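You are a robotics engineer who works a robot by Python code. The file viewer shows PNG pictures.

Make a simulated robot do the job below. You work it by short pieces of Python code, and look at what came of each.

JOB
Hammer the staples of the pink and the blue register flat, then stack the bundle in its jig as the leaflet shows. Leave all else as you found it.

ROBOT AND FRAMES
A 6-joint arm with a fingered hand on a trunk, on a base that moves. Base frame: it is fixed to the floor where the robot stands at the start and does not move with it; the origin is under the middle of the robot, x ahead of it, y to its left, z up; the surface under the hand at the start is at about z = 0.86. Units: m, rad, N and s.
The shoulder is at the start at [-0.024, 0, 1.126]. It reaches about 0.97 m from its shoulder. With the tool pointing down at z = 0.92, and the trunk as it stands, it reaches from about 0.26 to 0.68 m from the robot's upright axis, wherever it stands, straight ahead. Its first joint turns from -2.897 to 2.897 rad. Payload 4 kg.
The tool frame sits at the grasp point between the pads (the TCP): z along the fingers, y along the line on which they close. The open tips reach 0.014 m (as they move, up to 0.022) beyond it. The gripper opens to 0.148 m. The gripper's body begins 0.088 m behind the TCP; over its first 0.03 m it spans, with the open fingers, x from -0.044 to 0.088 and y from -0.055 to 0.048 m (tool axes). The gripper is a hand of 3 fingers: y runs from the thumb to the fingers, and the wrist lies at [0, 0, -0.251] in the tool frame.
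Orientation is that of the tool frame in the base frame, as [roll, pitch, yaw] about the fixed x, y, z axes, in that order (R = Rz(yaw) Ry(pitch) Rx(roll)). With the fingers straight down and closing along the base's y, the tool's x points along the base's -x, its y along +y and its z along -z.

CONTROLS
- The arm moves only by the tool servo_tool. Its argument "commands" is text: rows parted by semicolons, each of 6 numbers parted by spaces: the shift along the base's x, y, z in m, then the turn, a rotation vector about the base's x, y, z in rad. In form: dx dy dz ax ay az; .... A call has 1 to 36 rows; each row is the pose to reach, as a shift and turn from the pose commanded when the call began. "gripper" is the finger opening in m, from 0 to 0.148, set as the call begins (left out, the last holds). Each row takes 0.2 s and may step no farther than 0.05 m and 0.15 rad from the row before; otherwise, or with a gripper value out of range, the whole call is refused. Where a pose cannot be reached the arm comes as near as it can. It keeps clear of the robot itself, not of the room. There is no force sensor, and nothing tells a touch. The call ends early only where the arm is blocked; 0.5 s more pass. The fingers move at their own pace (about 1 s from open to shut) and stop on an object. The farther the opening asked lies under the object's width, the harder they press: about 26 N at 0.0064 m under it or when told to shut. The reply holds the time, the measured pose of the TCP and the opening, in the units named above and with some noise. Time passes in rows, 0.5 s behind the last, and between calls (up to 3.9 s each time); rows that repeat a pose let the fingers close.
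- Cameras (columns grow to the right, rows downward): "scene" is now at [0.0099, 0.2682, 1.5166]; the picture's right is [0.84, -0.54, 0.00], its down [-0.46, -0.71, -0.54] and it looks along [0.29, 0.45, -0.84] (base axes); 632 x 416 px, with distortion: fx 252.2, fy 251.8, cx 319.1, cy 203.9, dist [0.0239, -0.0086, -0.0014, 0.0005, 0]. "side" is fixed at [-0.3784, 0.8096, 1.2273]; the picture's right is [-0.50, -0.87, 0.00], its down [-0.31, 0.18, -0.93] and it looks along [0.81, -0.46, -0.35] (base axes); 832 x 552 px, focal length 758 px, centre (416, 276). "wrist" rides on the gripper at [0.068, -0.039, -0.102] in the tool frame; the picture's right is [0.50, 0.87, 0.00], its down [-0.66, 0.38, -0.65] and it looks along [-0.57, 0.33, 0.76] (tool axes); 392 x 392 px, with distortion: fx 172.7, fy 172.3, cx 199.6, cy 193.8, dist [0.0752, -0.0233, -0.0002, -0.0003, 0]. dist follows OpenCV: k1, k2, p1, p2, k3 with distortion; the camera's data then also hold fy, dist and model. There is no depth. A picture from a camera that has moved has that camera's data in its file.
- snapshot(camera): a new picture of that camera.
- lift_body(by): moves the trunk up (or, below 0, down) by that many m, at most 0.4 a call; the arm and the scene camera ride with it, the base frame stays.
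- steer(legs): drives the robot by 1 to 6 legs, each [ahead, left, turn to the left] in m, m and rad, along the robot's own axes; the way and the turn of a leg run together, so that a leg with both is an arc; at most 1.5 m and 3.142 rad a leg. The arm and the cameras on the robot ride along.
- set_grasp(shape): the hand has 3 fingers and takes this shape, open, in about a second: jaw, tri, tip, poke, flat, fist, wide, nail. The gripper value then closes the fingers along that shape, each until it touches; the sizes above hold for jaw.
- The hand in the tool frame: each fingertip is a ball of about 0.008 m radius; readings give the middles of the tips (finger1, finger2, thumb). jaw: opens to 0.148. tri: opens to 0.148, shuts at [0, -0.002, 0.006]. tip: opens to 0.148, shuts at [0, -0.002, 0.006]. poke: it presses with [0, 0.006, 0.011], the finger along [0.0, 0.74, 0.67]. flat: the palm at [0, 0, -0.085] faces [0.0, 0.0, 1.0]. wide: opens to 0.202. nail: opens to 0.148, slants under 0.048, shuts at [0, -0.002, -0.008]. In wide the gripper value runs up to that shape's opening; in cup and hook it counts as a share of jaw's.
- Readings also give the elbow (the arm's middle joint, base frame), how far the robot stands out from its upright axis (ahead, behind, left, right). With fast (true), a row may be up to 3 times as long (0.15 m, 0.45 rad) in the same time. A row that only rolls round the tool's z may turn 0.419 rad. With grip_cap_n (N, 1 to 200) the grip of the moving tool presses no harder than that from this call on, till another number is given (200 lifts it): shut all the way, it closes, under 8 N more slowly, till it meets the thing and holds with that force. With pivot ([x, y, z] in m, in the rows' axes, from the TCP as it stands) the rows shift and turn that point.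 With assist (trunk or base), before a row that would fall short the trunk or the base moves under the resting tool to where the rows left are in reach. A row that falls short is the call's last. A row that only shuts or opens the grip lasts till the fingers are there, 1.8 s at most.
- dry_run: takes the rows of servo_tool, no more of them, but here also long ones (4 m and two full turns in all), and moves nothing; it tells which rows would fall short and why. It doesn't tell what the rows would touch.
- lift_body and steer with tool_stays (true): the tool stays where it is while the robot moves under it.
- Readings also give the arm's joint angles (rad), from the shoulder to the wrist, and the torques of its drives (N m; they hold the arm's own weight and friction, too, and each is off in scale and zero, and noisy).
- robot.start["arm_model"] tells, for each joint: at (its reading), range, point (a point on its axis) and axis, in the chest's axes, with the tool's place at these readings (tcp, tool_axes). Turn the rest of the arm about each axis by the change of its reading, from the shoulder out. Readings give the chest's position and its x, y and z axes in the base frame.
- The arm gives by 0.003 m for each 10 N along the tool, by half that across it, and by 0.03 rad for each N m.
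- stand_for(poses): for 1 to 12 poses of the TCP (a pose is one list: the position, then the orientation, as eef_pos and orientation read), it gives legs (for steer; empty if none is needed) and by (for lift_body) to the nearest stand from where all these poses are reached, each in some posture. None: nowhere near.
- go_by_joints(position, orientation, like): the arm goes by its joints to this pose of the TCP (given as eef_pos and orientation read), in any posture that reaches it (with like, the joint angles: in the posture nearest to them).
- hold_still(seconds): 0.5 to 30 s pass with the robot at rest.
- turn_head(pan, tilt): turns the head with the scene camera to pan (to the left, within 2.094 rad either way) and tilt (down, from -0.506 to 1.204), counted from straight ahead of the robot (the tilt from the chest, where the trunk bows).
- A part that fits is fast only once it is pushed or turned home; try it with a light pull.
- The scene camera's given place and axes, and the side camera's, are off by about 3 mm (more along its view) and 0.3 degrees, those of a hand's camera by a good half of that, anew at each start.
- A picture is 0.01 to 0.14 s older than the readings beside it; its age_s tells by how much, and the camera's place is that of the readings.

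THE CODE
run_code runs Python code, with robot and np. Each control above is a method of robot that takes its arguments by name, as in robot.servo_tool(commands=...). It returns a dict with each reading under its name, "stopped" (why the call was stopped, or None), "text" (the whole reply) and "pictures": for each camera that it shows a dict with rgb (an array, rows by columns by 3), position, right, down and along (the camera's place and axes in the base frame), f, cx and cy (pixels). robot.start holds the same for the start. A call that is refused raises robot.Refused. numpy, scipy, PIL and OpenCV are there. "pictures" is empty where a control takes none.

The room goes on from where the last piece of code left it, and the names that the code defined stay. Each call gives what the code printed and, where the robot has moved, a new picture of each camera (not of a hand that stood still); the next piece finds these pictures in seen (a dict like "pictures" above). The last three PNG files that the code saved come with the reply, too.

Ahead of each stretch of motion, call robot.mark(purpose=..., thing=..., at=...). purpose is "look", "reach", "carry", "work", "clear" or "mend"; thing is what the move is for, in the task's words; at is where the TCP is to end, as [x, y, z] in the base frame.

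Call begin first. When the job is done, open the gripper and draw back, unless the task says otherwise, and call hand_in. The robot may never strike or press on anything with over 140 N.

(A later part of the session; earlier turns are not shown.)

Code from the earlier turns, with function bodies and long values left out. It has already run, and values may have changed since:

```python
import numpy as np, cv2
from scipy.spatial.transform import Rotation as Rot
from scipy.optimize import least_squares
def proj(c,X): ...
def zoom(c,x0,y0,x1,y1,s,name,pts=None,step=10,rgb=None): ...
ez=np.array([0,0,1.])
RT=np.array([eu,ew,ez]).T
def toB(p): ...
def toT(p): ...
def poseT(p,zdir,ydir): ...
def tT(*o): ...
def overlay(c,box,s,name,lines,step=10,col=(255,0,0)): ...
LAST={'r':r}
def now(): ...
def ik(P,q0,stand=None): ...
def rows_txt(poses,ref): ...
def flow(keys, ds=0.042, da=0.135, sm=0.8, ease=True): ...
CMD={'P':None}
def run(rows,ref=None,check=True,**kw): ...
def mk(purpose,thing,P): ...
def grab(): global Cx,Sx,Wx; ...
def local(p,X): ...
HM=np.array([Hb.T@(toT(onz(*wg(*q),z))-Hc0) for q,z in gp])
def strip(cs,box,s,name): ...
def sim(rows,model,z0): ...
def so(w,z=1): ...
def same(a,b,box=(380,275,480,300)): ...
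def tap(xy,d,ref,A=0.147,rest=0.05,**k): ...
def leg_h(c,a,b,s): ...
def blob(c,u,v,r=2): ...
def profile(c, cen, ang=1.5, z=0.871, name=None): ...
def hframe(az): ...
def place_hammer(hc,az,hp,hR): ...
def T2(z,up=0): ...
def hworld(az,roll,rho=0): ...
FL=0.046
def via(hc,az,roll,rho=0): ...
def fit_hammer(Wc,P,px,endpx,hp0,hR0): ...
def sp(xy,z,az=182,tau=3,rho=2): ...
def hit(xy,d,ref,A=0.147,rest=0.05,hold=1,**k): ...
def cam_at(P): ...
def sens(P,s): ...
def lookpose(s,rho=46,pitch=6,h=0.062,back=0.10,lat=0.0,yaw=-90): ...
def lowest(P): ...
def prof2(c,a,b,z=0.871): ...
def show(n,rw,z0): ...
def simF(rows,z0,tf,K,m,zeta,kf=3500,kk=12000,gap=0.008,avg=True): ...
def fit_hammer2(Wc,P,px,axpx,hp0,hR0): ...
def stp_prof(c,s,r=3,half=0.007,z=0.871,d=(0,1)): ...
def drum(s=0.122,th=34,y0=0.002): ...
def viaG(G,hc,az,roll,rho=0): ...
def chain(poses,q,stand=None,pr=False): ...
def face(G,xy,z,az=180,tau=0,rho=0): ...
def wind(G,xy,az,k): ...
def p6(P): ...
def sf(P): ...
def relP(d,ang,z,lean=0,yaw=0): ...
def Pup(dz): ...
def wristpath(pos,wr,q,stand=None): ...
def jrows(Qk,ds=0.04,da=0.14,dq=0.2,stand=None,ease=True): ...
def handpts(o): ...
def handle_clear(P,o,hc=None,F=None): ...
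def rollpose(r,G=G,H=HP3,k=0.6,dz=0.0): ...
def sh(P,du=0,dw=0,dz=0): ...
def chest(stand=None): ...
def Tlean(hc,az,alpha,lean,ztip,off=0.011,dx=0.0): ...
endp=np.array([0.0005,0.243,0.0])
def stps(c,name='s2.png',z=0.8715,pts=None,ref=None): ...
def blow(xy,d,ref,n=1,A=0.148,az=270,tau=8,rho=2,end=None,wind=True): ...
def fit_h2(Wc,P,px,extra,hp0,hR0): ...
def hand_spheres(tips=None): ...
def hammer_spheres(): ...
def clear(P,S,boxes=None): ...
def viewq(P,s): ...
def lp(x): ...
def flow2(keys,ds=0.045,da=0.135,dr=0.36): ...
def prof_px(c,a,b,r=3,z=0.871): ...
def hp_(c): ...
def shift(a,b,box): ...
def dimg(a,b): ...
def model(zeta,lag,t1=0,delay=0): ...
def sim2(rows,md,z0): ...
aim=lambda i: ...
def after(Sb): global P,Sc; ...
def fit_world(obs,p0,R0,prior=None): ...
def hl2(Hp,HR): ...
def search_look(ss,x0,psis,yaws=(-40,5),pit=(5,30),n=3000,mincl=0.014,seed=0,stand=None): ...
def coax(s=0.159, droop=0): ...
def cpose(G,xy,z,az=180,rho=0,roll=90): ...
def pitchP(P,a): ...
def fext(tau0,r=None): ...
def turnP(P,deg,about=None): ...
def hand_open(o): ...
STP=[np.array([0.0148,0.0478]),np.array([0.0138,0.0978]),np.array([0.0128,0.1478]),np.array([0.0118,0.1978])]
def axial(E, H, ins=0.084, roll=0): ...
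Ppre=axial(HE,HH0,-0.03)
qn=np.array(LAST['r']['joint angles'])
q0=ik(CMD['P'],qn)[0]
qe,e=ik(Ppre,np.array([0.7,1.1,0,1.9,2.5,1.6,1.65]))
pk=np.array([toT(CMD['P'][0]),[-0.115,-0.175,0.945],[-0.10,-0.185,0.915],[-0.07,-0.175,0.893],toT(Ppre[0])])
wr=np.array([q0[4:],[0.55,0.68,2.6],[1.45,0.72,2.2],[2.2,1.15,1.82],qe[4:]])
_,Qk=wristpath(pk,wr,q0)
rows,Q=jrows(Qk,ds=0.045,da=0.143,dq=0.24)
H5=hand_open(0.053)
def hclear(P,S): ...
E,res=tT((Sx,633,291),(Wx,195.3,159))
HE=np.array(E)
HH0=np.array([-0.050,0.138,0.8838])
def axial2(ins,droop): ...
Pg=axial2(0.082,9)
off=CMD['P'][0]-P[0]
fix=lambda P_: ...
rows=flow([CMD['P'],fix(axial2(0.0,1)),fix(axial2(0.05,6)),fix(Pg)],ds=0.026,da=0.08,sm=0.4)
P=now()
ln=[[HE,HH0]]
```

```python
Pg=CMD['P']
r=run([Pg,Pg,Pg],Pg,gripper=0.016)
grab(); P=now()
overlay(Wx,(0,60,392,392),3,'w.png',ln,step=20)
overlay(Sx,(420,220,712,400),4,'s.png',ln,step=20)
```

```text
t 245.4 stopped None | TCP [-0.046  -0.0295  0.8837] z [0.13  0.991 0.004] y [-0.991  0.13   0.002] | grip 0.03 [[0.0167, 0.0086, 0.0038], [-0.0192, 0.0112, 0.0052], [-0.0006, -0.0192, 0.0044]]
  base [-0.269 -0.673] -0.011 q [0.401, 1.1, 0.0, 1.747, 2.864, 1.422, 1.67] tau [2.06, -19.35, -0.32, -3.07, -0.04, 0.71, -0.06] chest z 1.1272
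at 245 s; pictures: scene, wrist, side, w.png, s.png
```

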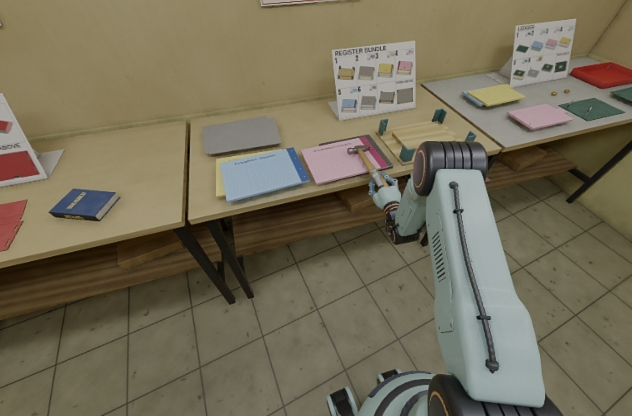

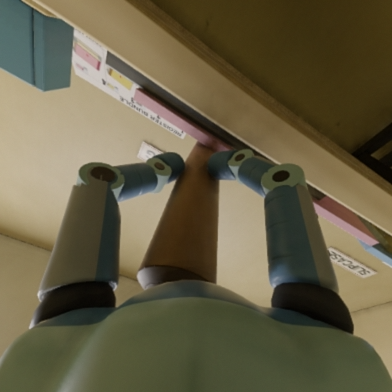

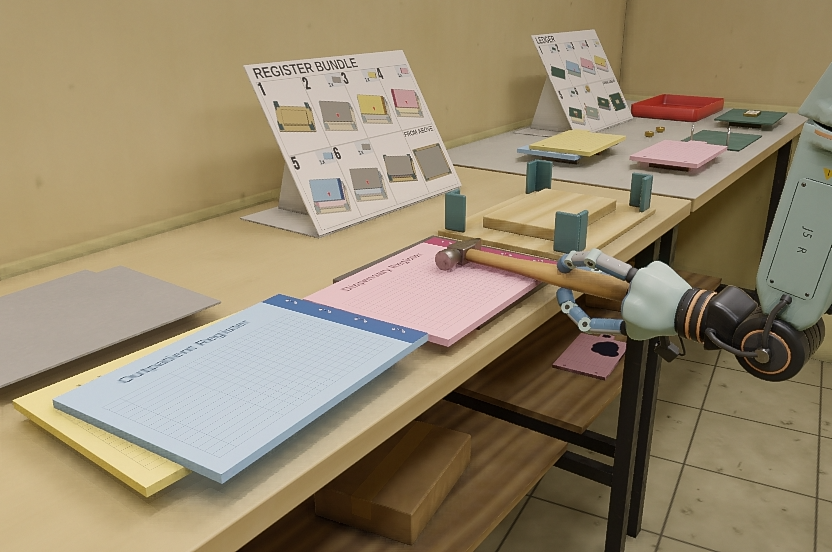

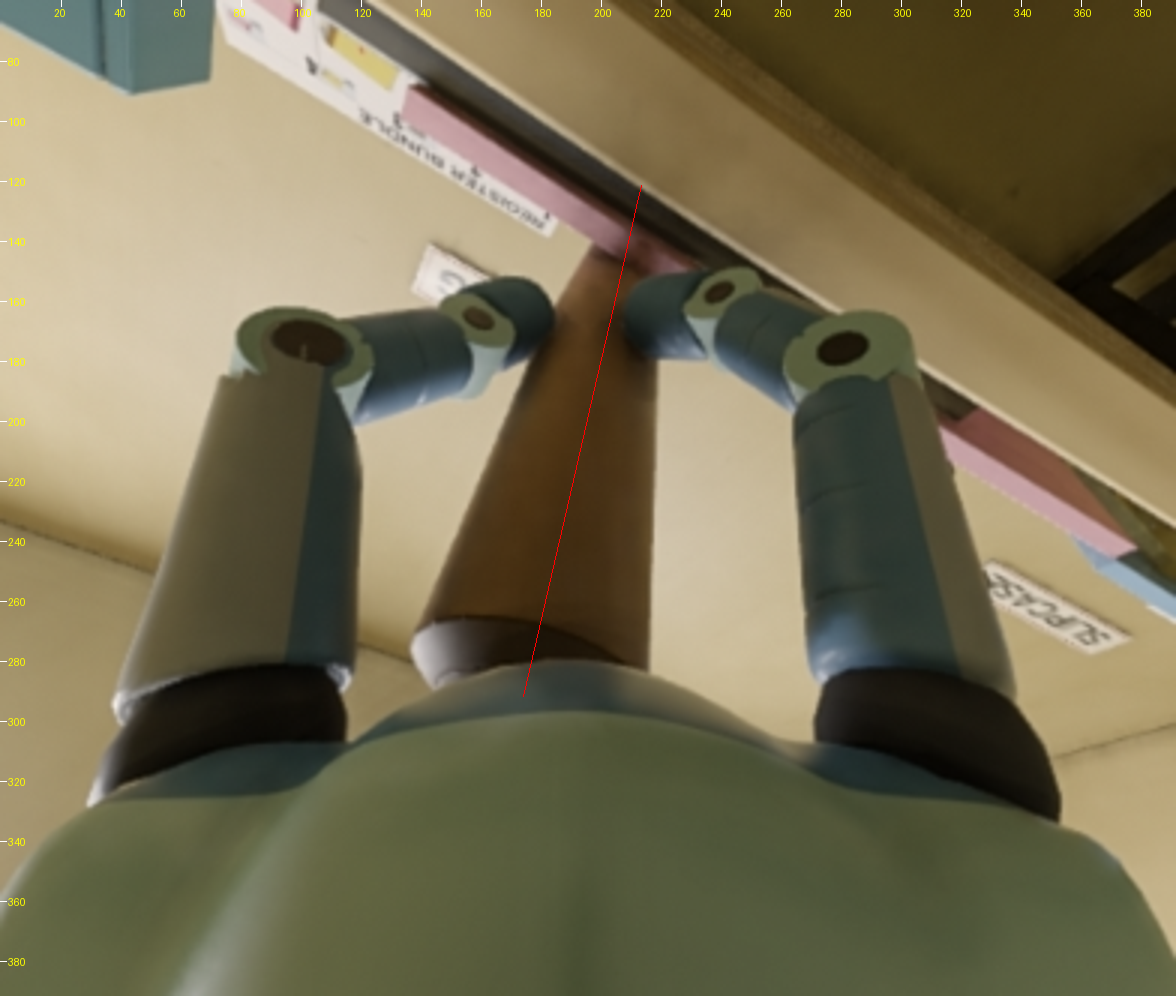

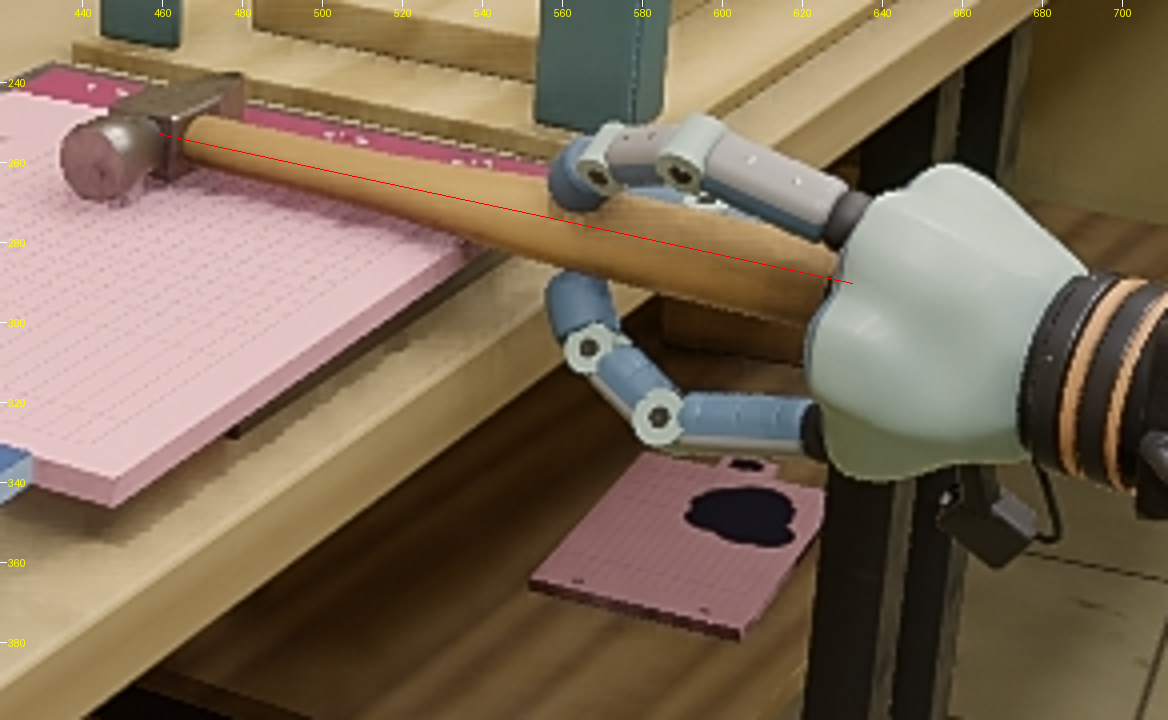

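```python
P=now(); az0=180+np.degrees(np.arctan2(HE[0]-HH0[0],HH0[1]-HE[1])); print(az0)
HH1=HH0+np.array([0.001,-0.0015,0])
Pc=CMD['P']
hp=Pc[1].T@(toB(HH1)+np.array([0,0,0.001])-Pc[0]); hR=Pc[1].T@hframe(az0); print(hp.round(4),hR.round(3))
def rollup(r,H=HH1,az=az0,daz=3):
    a=np.radians(r); du=-0.046+0.046*np.cos(a)-0.013*np.sin(a)
    return via([H[0]+du,H[1],0.8715+0.046*np.sin(a)+0.0133*np.cos(a)],az+daz*np.sin(a),r)
print(toT(rollup(0)[0]).round(4),toT(Pc[0]).round(4))
rows=[rollup(r) for r in (3,9,16.5,24.5,32.5,40.5,48.5,56.5,64.5,72.5,80,86,90)]
Q,e=chain(rows,np.array(LAST['r']['joint angles'])); print(e,Q[:,4].round(2),Q[-1].round(2),toT(rows[-1][0]),min(clear(p,hand_open(0.025))[0] for p in rows))
mk('carry','hammer',rows[-1])
r=run(rows,Pc)
grab(); P=now(); L=hl2(P[0]+P[1]@hp,P[1]@hR)
overlay(Wx,(60,40,340,340),4,'w.png',L,step=20)
overlay(Sx,(380,170,700,370),4,'s.png',L,step=20)
```

```text
180.86521742762488
[0.0007 0.0245 0.1657] [[-0.    -0.001 -1.   ]
 [ 0.988 -0.156  0.   ]
 [-0.156 -0.988  0.001]]
[-0.0482 -0.031   0.8853] [-0.0482 -0.031   0.8853]
0.009923034539484756 [2.86 2.86 2.86 2.85 2.83 2.81 2.79 2.77 2.75 2.73 2.71 2.7  2.69] [0.4  1.11 0.   1.74 2.69 1.6  0.12] [-0.09724914 -0.03068118  0.91581318] (0.0224, 'table', 0)
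t 248.5 stopped None | TCP [-0.0969 -0.0304  0.9141] z [-0.066  0.985  0.159] y [-0.012  0.159 -0.987] | grip 0.031 [[0.0181, 0.0078, 0.0046], [-0.0175, 0.0128, 0.0038], [0.0, -0.0184, 0.0026]]
  base [-0.269 -0.673] -0.011 q [0.398, 1.122, 0.0, 1.728, 2.69, 1.602, 0.122] tau [0.88, -22.23, -0.3, -4.44, 0.07, 1.32, 0.01] chest z 1.1272
at 248 s; pictures: scene, wrist, side, w.png, s.png
```

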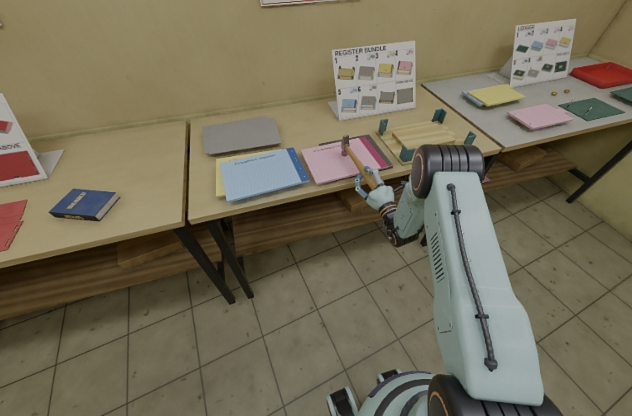

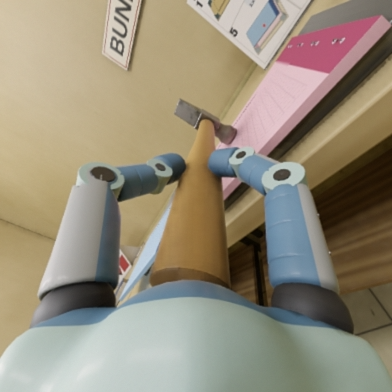

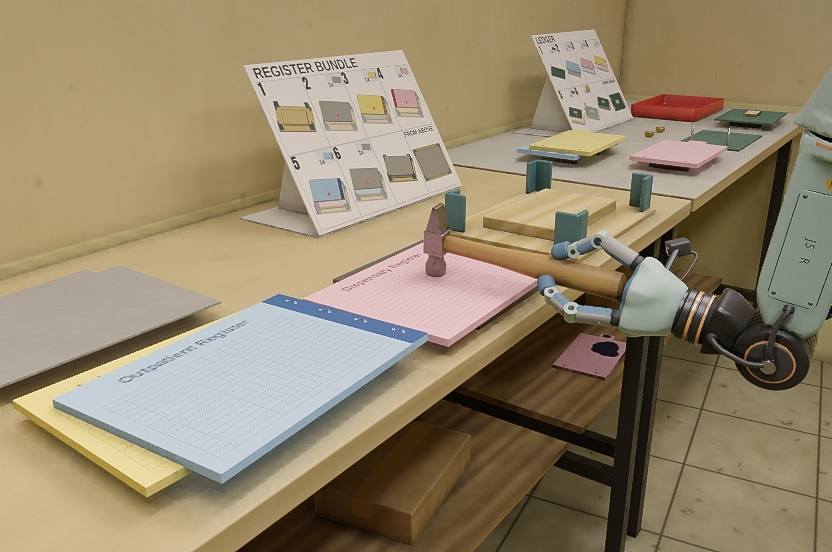

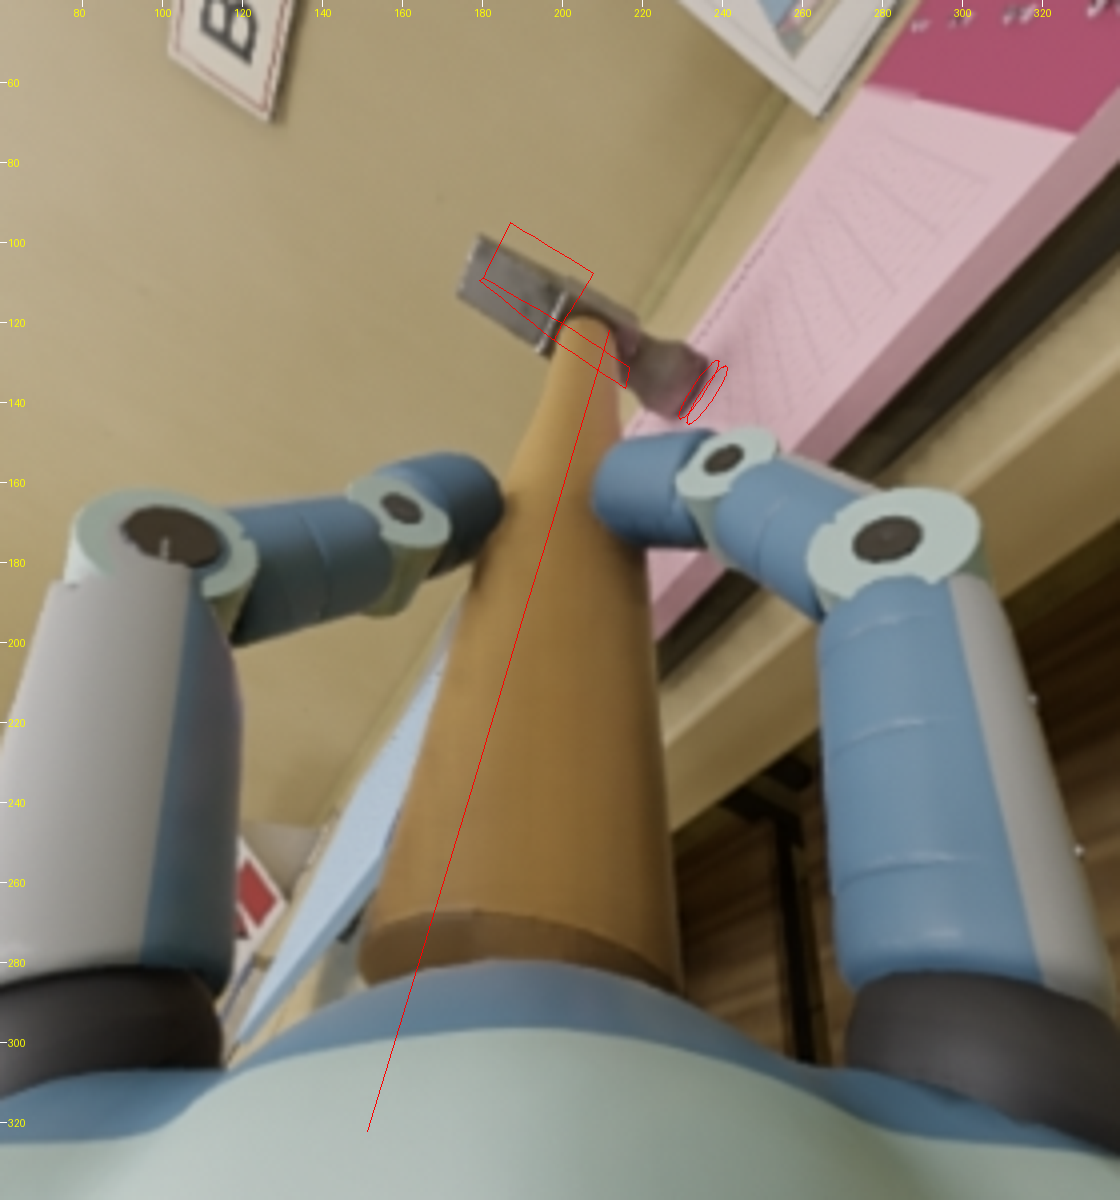

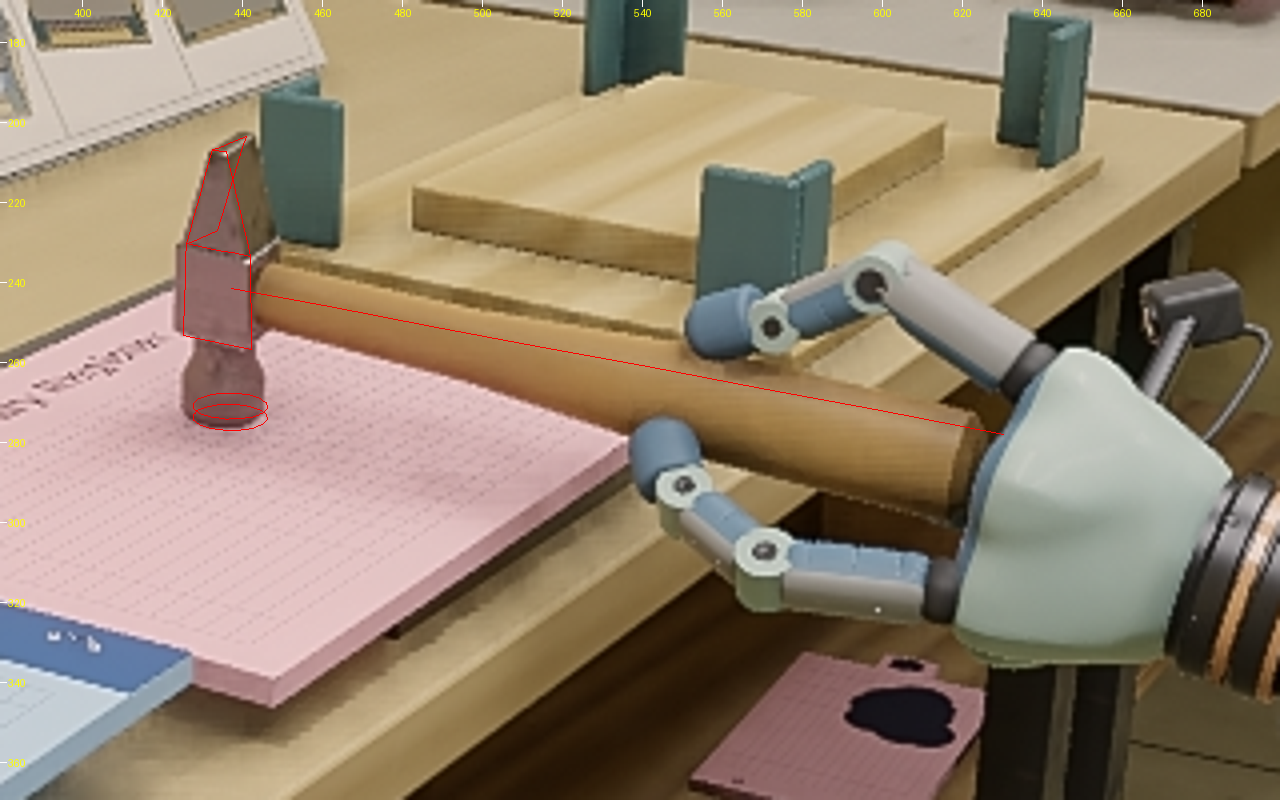

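```python
def fit_seat(obs,P,hp0,hR0,tipw=1.0):
    tips=np.array(LAST['r']['fingertips']); c0=tips.mean(0)
    def f(x):
        R_=Rot.from_rotvec(x[3:]).as_matrix()@hR0; p_=hp0+x[:3]
        o=[w*(proj(cc,P[0]+P[1]@(p_+R_@np.array(m)))[0]-np.array(q)) for cc,m,q,w in obs]
        d=c0-p_; o.append(tipw*(d-R_[:,1]*(d@R_[:,1]))/0.001)
        return np.concatenate(o)
    o=least_squares(f,np.zeros(6)); x=o.x
    return hp0+x[:3],Rot.from_rotvec(x[3:]).as_matrix()@hR0,o.fun.round(1)
mz=lambda i: HM[i]*np.array([1,1,-1])
obs=[(Wx,mz(5),(180,98.8),1),(Wx,HM[5],(174.3,113.5),1),(Wx,mz(1),(202,113),1),(Wx,HM[1],(195,128.8),1),(Wx,(FL,0,0),(233.3,137.5),.7),(Wx,endp,(190.5,284),.15),
 (Sx,HM[0],(424.5,231.3),.6),(Sx,HM[1],(441.3,234.5),.6),(Sx,HM[2],(440.8,256.3),.6),(Sx,HM[3],(423.8,252.5),.6),(Sx,HM[4],(432.8,208),.6),(Sx,(FL,0,0),(435.5,273),.6),(Sx,endp,(622,286.5),.5)]
hp1,hR1,res=fit_seat(obs,P,hp,hR); print(hp1.round(4),hR1.round(3),res,'end',(hp1+0.243*hR1[:,1]).round(4))
print('face',toT(P[0]+P[1]@(hp1+FL*hR1[:,0])).round(4),(RT.T@P[1]@hR1).round(3))
L=hl2(P[0]+P[1]@hp1,P[1]@hR1)
overlay(Wx,(60,40,340,340),4,'w.png',L,step=20)
overlay(Sx,(380,170,700,370),4,'s.png',L,step=20)
```

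```text
[-0.0044  0.0202  0.1659] [[ 0.057  0.029 -0.998]
 [ 0.993 -0.109  0.053]
 [-0.107 -0.994 -0.035]] [ 0.7  0.8  0.8  0.8 -0.6  0.7 -0.2 -1.2  0.4  0.8 -1.   1.   0.4 -1.2
  0.2 -0.8  0.4 -0.3  0.2 -0.5 -0.4 -0.9  0.  -0.5 -0.7 -2.1 -0.2 -1.6
  0.2] end [ 0.0028 -0.0063 -0.0755]
face [-0.11    0.1385  0.8747] [[ 0.052  0.096 -0.994]
 [ 0.056 -0.994 -0.093]
 [-0.997 -0.05  -0.057]]
at 248 s; pictures: w.png, s.png
```

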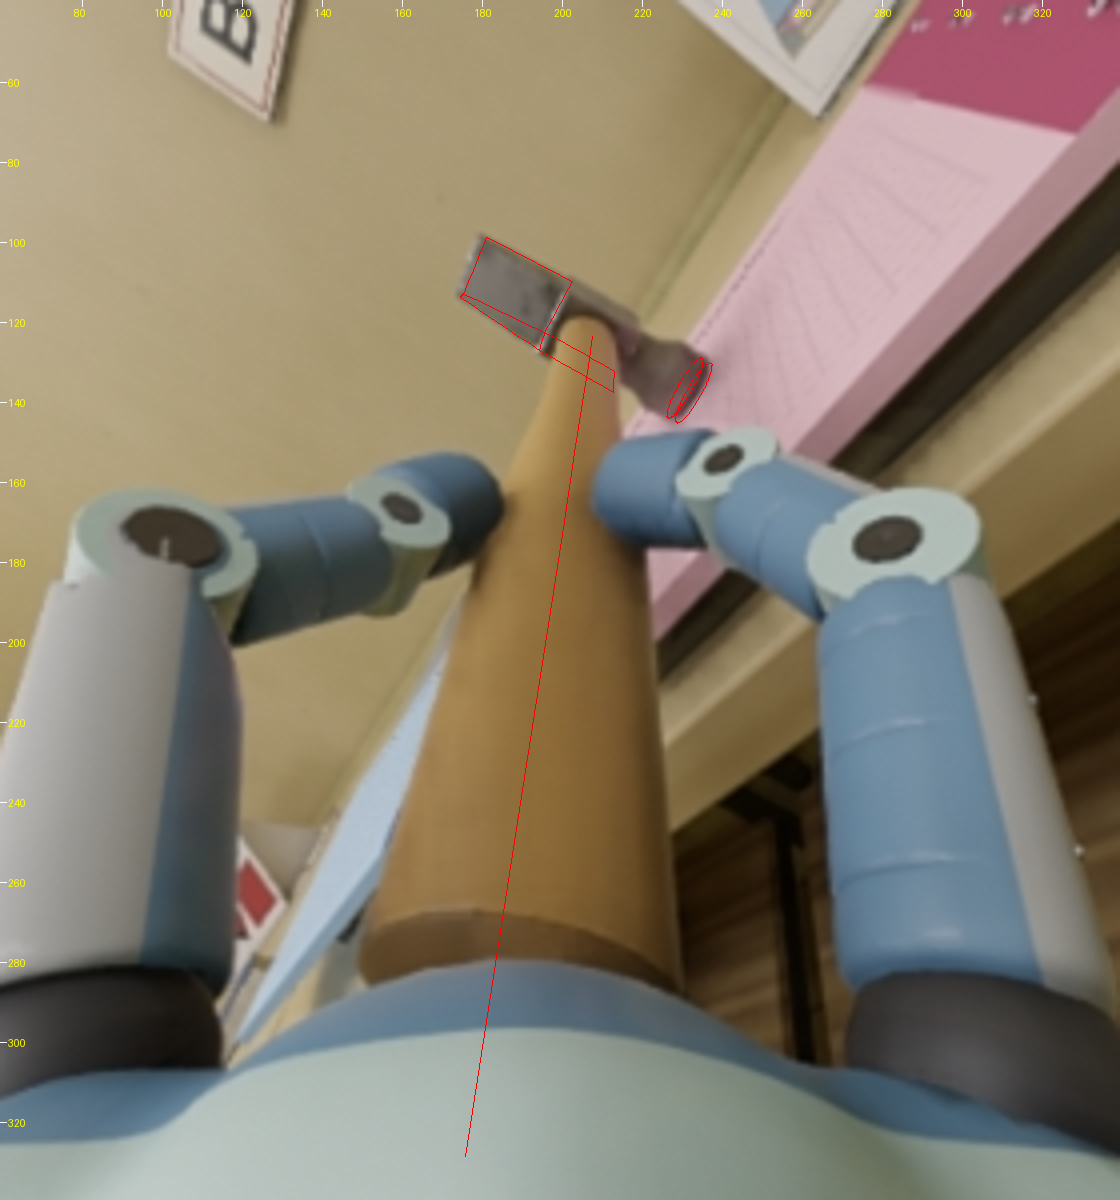

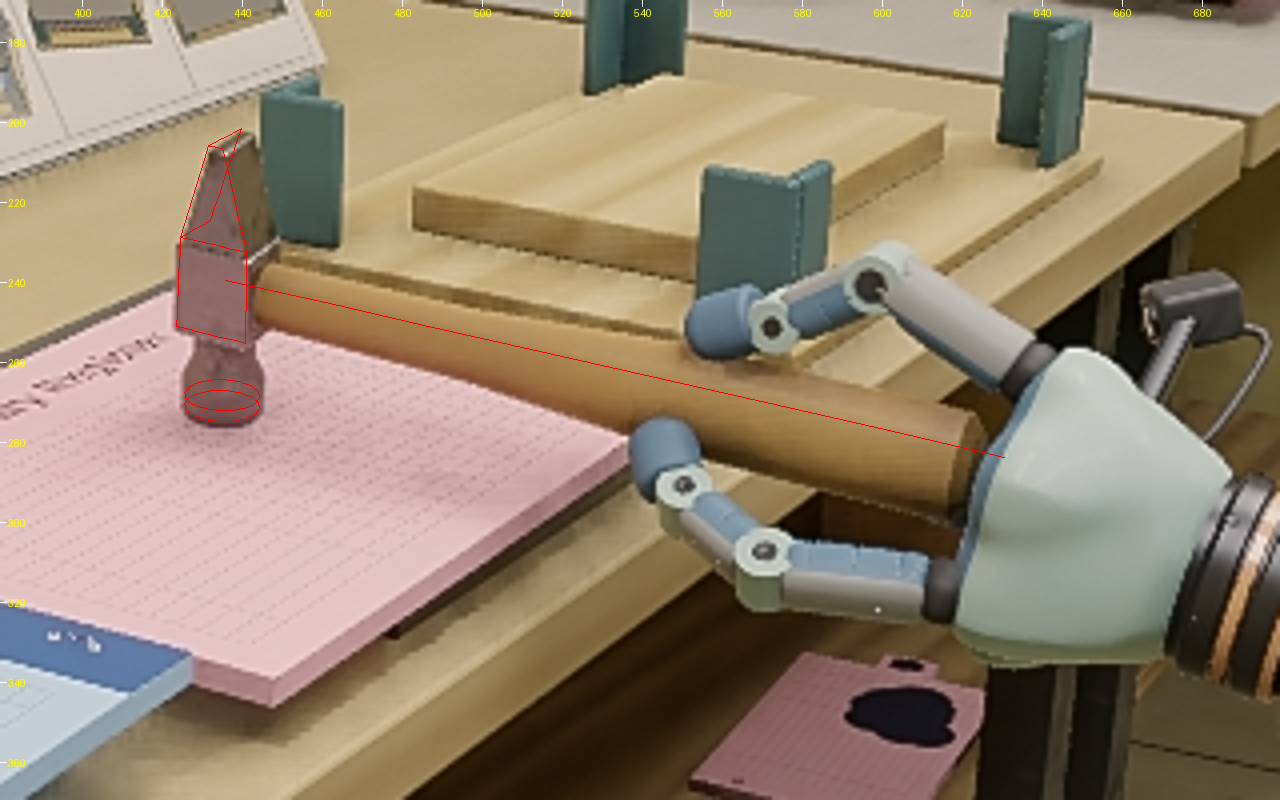

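```python
hp,hR=hp1,hR1
def pitchT(P,deg):
    c=P[0]+P[1][:,2]*0.006; R=P[1]@Rot.from_rotvec([np.radians(deg),0,0]).as_matrix(); return c-R[:,2]*0.006,R
P0_=CMD['P']
rows=[sh(pitchT(P0_,a),0,0,z) for a,z in ((2,0.001),(5.5,0.003),(9,0.006),(11,0.008))]
r=run(rows,P0_)
grab(); P=now(); L=hl2(P[0]+P[1]@hp,P[1]@hR)
overlay(Wx,(60,40,340,340),4,'w.png',L,step=20)
overlay(Sx,(380,170,700,370),4,'s.png',L,step=20)
```

```text
t 249.7 stopped None | TCP [-0.0963 -0.0302  0.9199] z [-0.067  0.94   0.333] y [-0.025  0.332 -0.943] | grip 0.0307 [[0.0112, 0.0128, 0.0023], [-0.0226, 0.0068, 0.0056], [0.0001, -0.0186, 0.0041]]
  base [-0.269 -0.673] -0.011 q [0.386, 1.225, 0.0, 1.613, 2.719, 1.768, 0.127] tau [1.59, -24.61, -0.13, -5.27, 0.2, 2.29, 0.0] chest z 1.1272
at 250 s; pictures: scene, wrist, side, w.png, s.png
```

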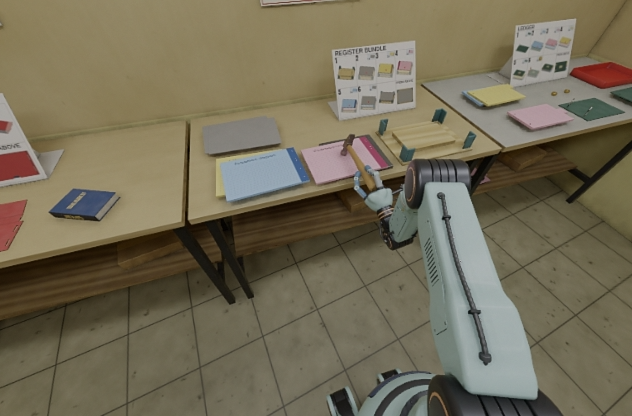

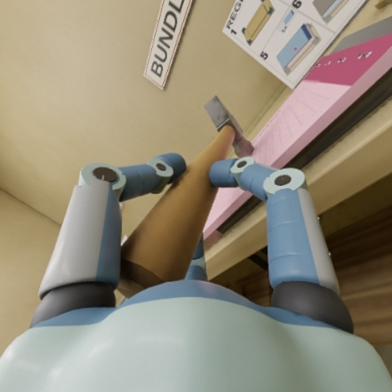

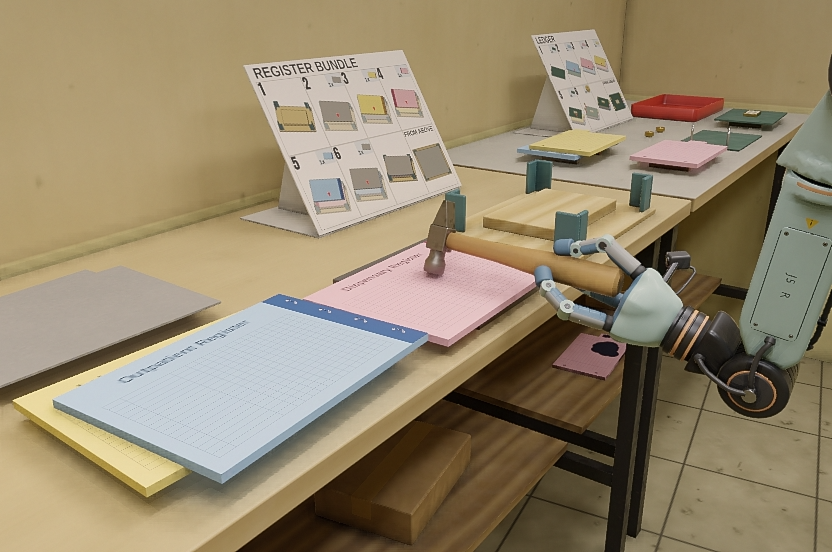

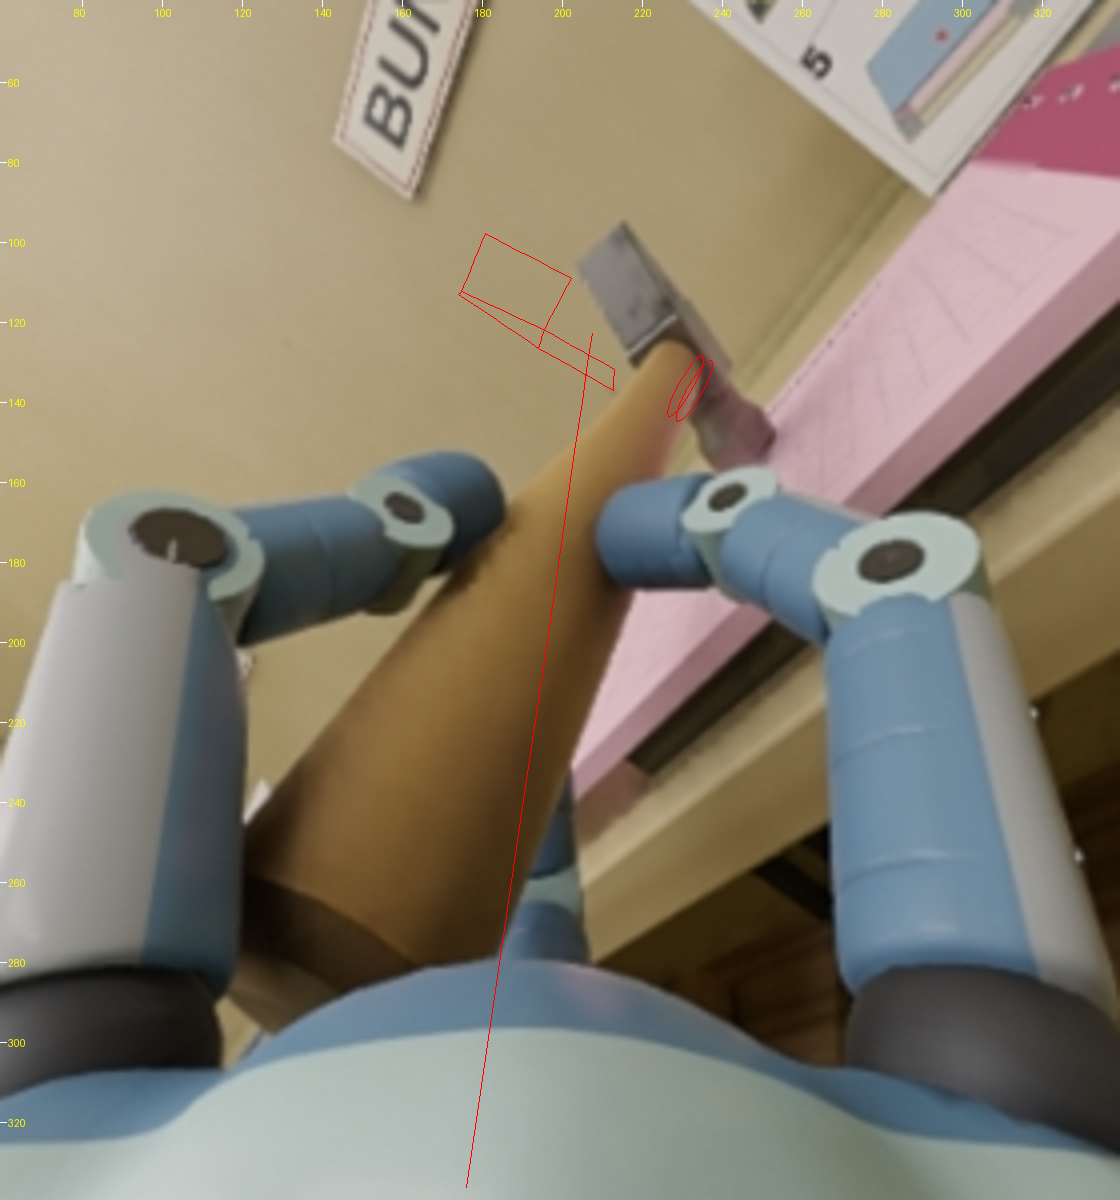

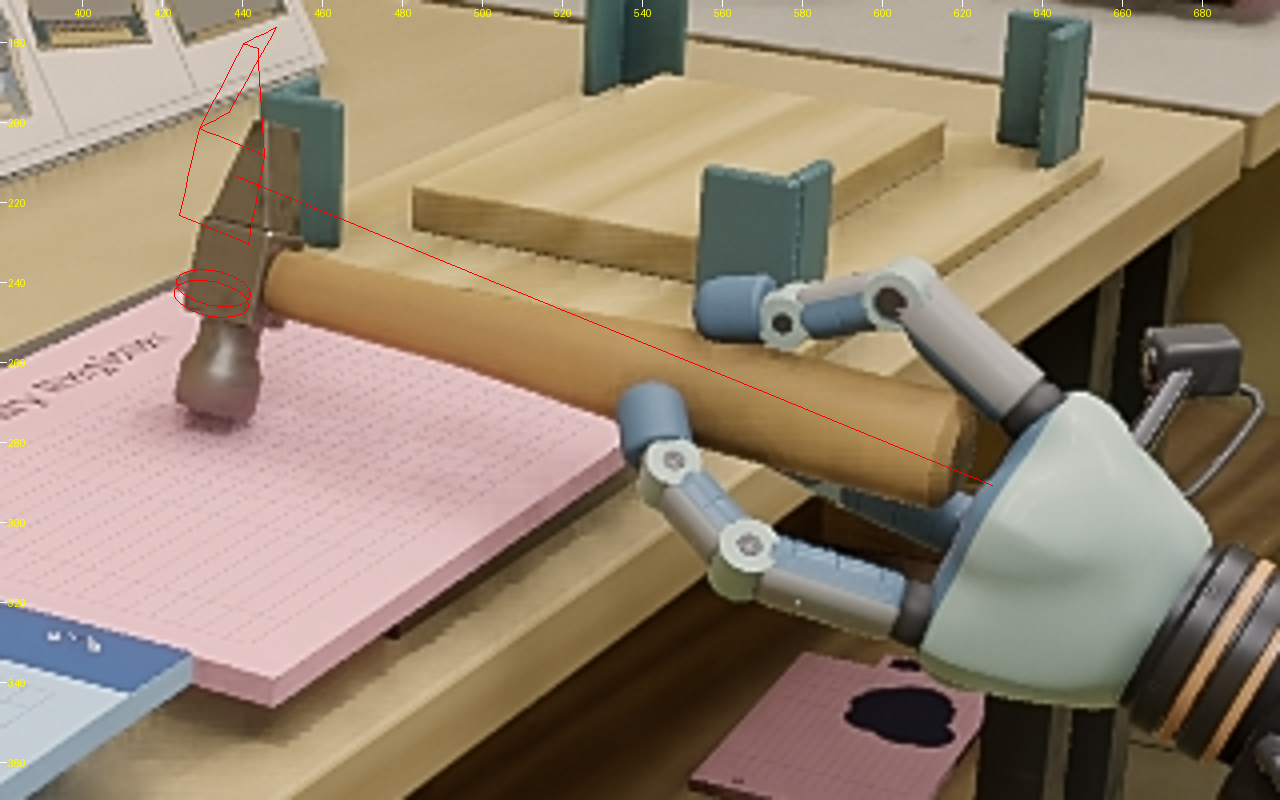

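```python
obs=[(Wx,mz(5),(215.5,96),1),(Wx,HM[5],(205,105.5),1),(Wx,mz(1),(228.8,118.8),1),(Wx,HM[1],(217.5,129.5),1),(Wx,(FL,0,0),(247,153),.5),(Wx,endp,(142,287),.1),
 (Sx,HM[0],(431,224.5),.6),(Sx,HM[1],(446.5,228.3),.6),(Sx,HM[2],(443,251),.6),(Sx,HM[3],(426,246.5),.6),(Sx,HM[4],(444,200.5),.6),(Sx,mz(5),(454.8,202),.6),(Sx,mz(1),(455.8,230),.6),(Sx,(FL,0,0),(433.5,270.5),.6),(Sx,endp,(618.8,283),.5)]
hp1,hR1,res=fit_seat(obs,P,hp,hR,0.4); print(hp1.round(4),hR1.round(3),res,'end',(hp1+0.243*hR1[:,1]).round(4))
print('face',toT(P[0]+P[1]@(hp1+FL*hR1[:,0])).round(4),(RT.T@P[1]@hR1).round(3))
def hl3(Hp,HR):
    L=hl2(Hp,HR); L.append([toT(Hp+HR@np.array([0.0155*np.cos(t),0.237,0.012*np.sin(t)])) for t in np.linspace(0,6.29,20)]); return L
L=hl3(P[0]+P[1]@hp1,P[1]@hR1)
overlay(Wx,(60,40,340,340),4,'w.png',L,step=20)
overlay(Sx,(380,170,700,370),4,'s.png',L,step=20)
zoom(Cx,320,120,420,220,10,'c.png')
```

```text
[0.0058 0.0538 0.1573] [[-0.319 -0.064 -0.946]
 [ 0.909 -0.303 -0.286]
 [-0.269 -0.951  0.155]] [ 0.8  0.1 -0.2  1.6  0.5  0.1 -0.2 -0.8  0.5  1.2 -0.3  0.8  0.6 -1.
  0.6 -1.  -0.1 -0.3  0.2 -0.1 -0.3 -0.7 -0.  -0.2 -0.2 -1.2 -0.1  0.6
 -0.2 -1.1  0.3 -1.6  0.5] end [-0.0097 -0.0199 -0.0737]
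face [-0.1172  0.1372  0.8781] [[-0.322  0.007 -0.947]
 [ 0.027 -0.999 -0.017]
 [-0.946 -0.031  0.322]]
at 250 s; pictures: w.png, s.png, c.png
```

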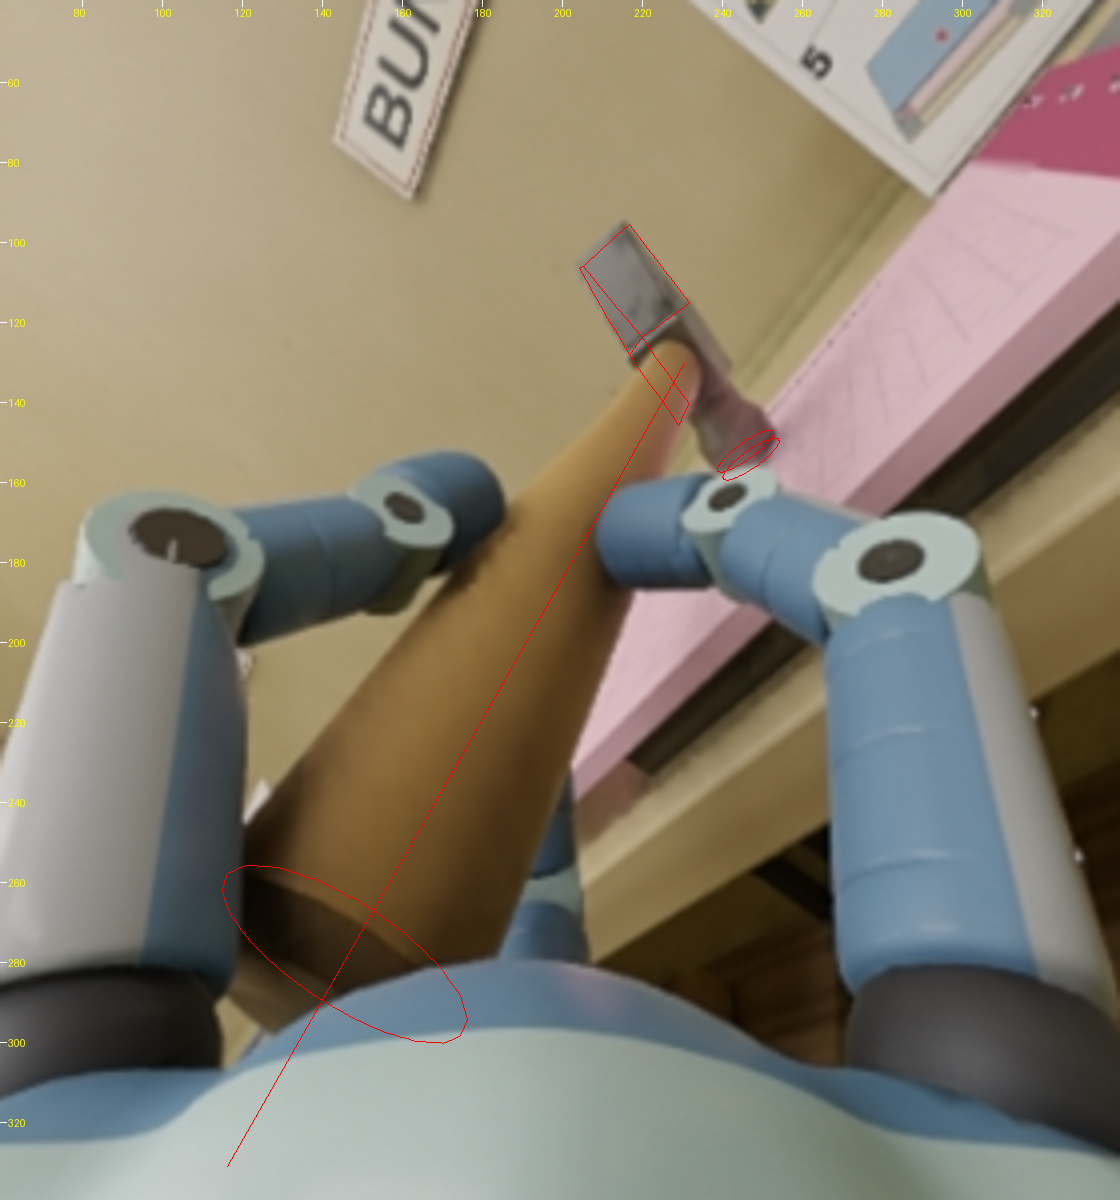

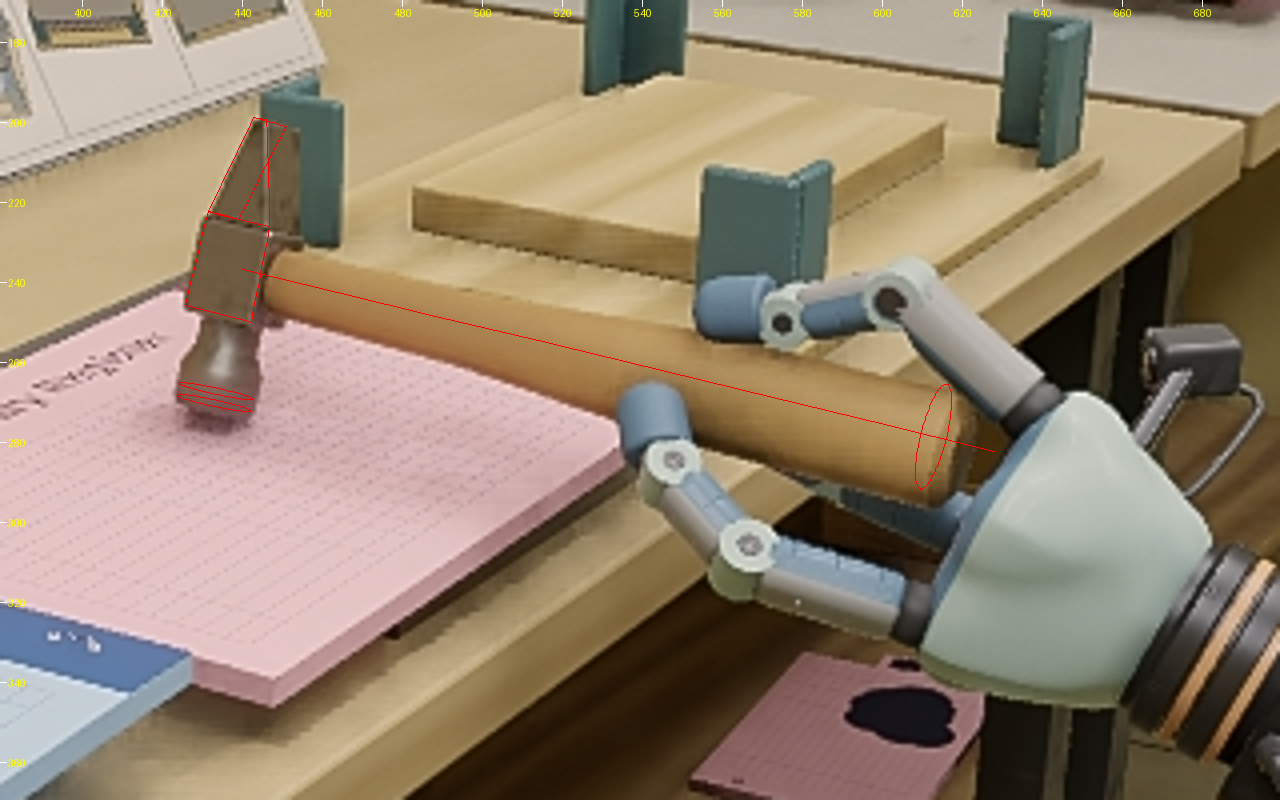

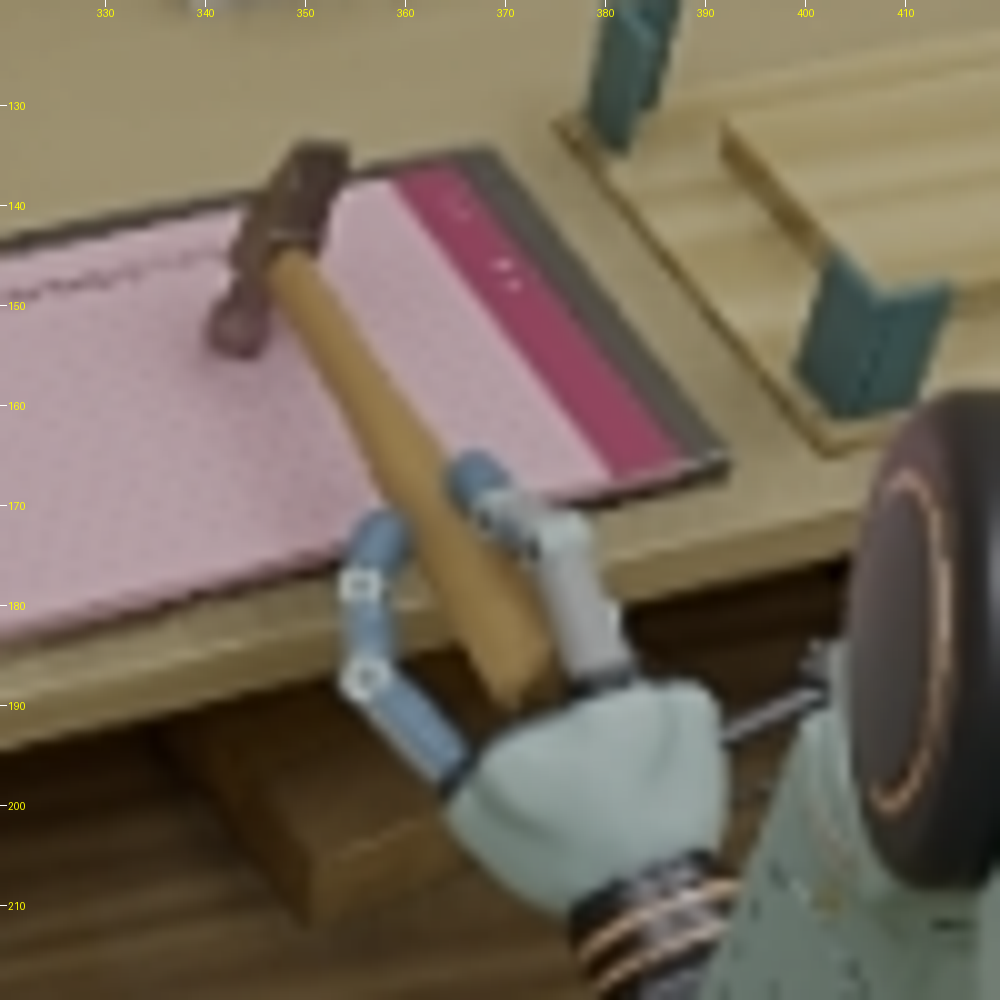

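```python
hp,hR=hp1,hR1
def cp(xy,z,az=183,rho=3,roll=90):
    F=hworld(az,roll,rho); R=F@hR.T
    return toB([xy[0],xy[1],z])-R@(hp+FL*hR[:,0]),R
print((RT.T@hworld(183,90,3)).round(3))
Ph=cp(STP[2],0.888)
rows=flow([CMD['P'],cp([-0.105,0.139],0.886,181,0,80),cp([-0.05,0.143],0.892,182,2,90),Ph],ds=0.028,da=0.09,sm=0.5)
Q,e=chain(rows,np.array(LAST['r']['joint angles'])); print(len(rows),e,Q[-1].round(2),min(clear(p,hand_open(0.025))[0] for p in rows))
mk('carry','hammer to the staple of the pink register',Ph)
r=run(rows,CMD['P'])
grab(); P=now(); L=hl3(P[0]+P[1]@hp,P[1]@hR)
overlay(Wx,(100,20,380,320),4,'w.png',L,step=20)
overlay(Sx,(420,160,740,360),4,'s.png',L,step=20)
```

```text
[[ 0.003  0.052 -0.999]
 [-0.052 -0.997 -0.052]
 [-0.999  0.052  0.   ]]
8 1.790227624476337e-07 [0.63 1.2  0.   1.36 2.35 1.52 0.07] (0.0478, 'pink', 0)
t 252.0 stopped None | TCP [ 0.0274 -0.0148  0.9483] z [-0.204  0.953  0.223] y [ 0.275  0.275 -0.921] | grip 0.0172 [[-0.0014, 0.0065, -0.0047], [-0.01, -0.0054, -0.0025], [0.0001, -0.004, -0.0031]]
  base [-0.269 -0.673] -0.011 q [0.632, 1.215, 0.0, 1.339, 2.351, 1.522, 0.072] tau [0.89, -22.81, -0.29, -5.93, 0.06, 0.61, -0.01] chest z 1.1272
at 253 s; pictures: scene, wrist, side, w.png, s.png
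```

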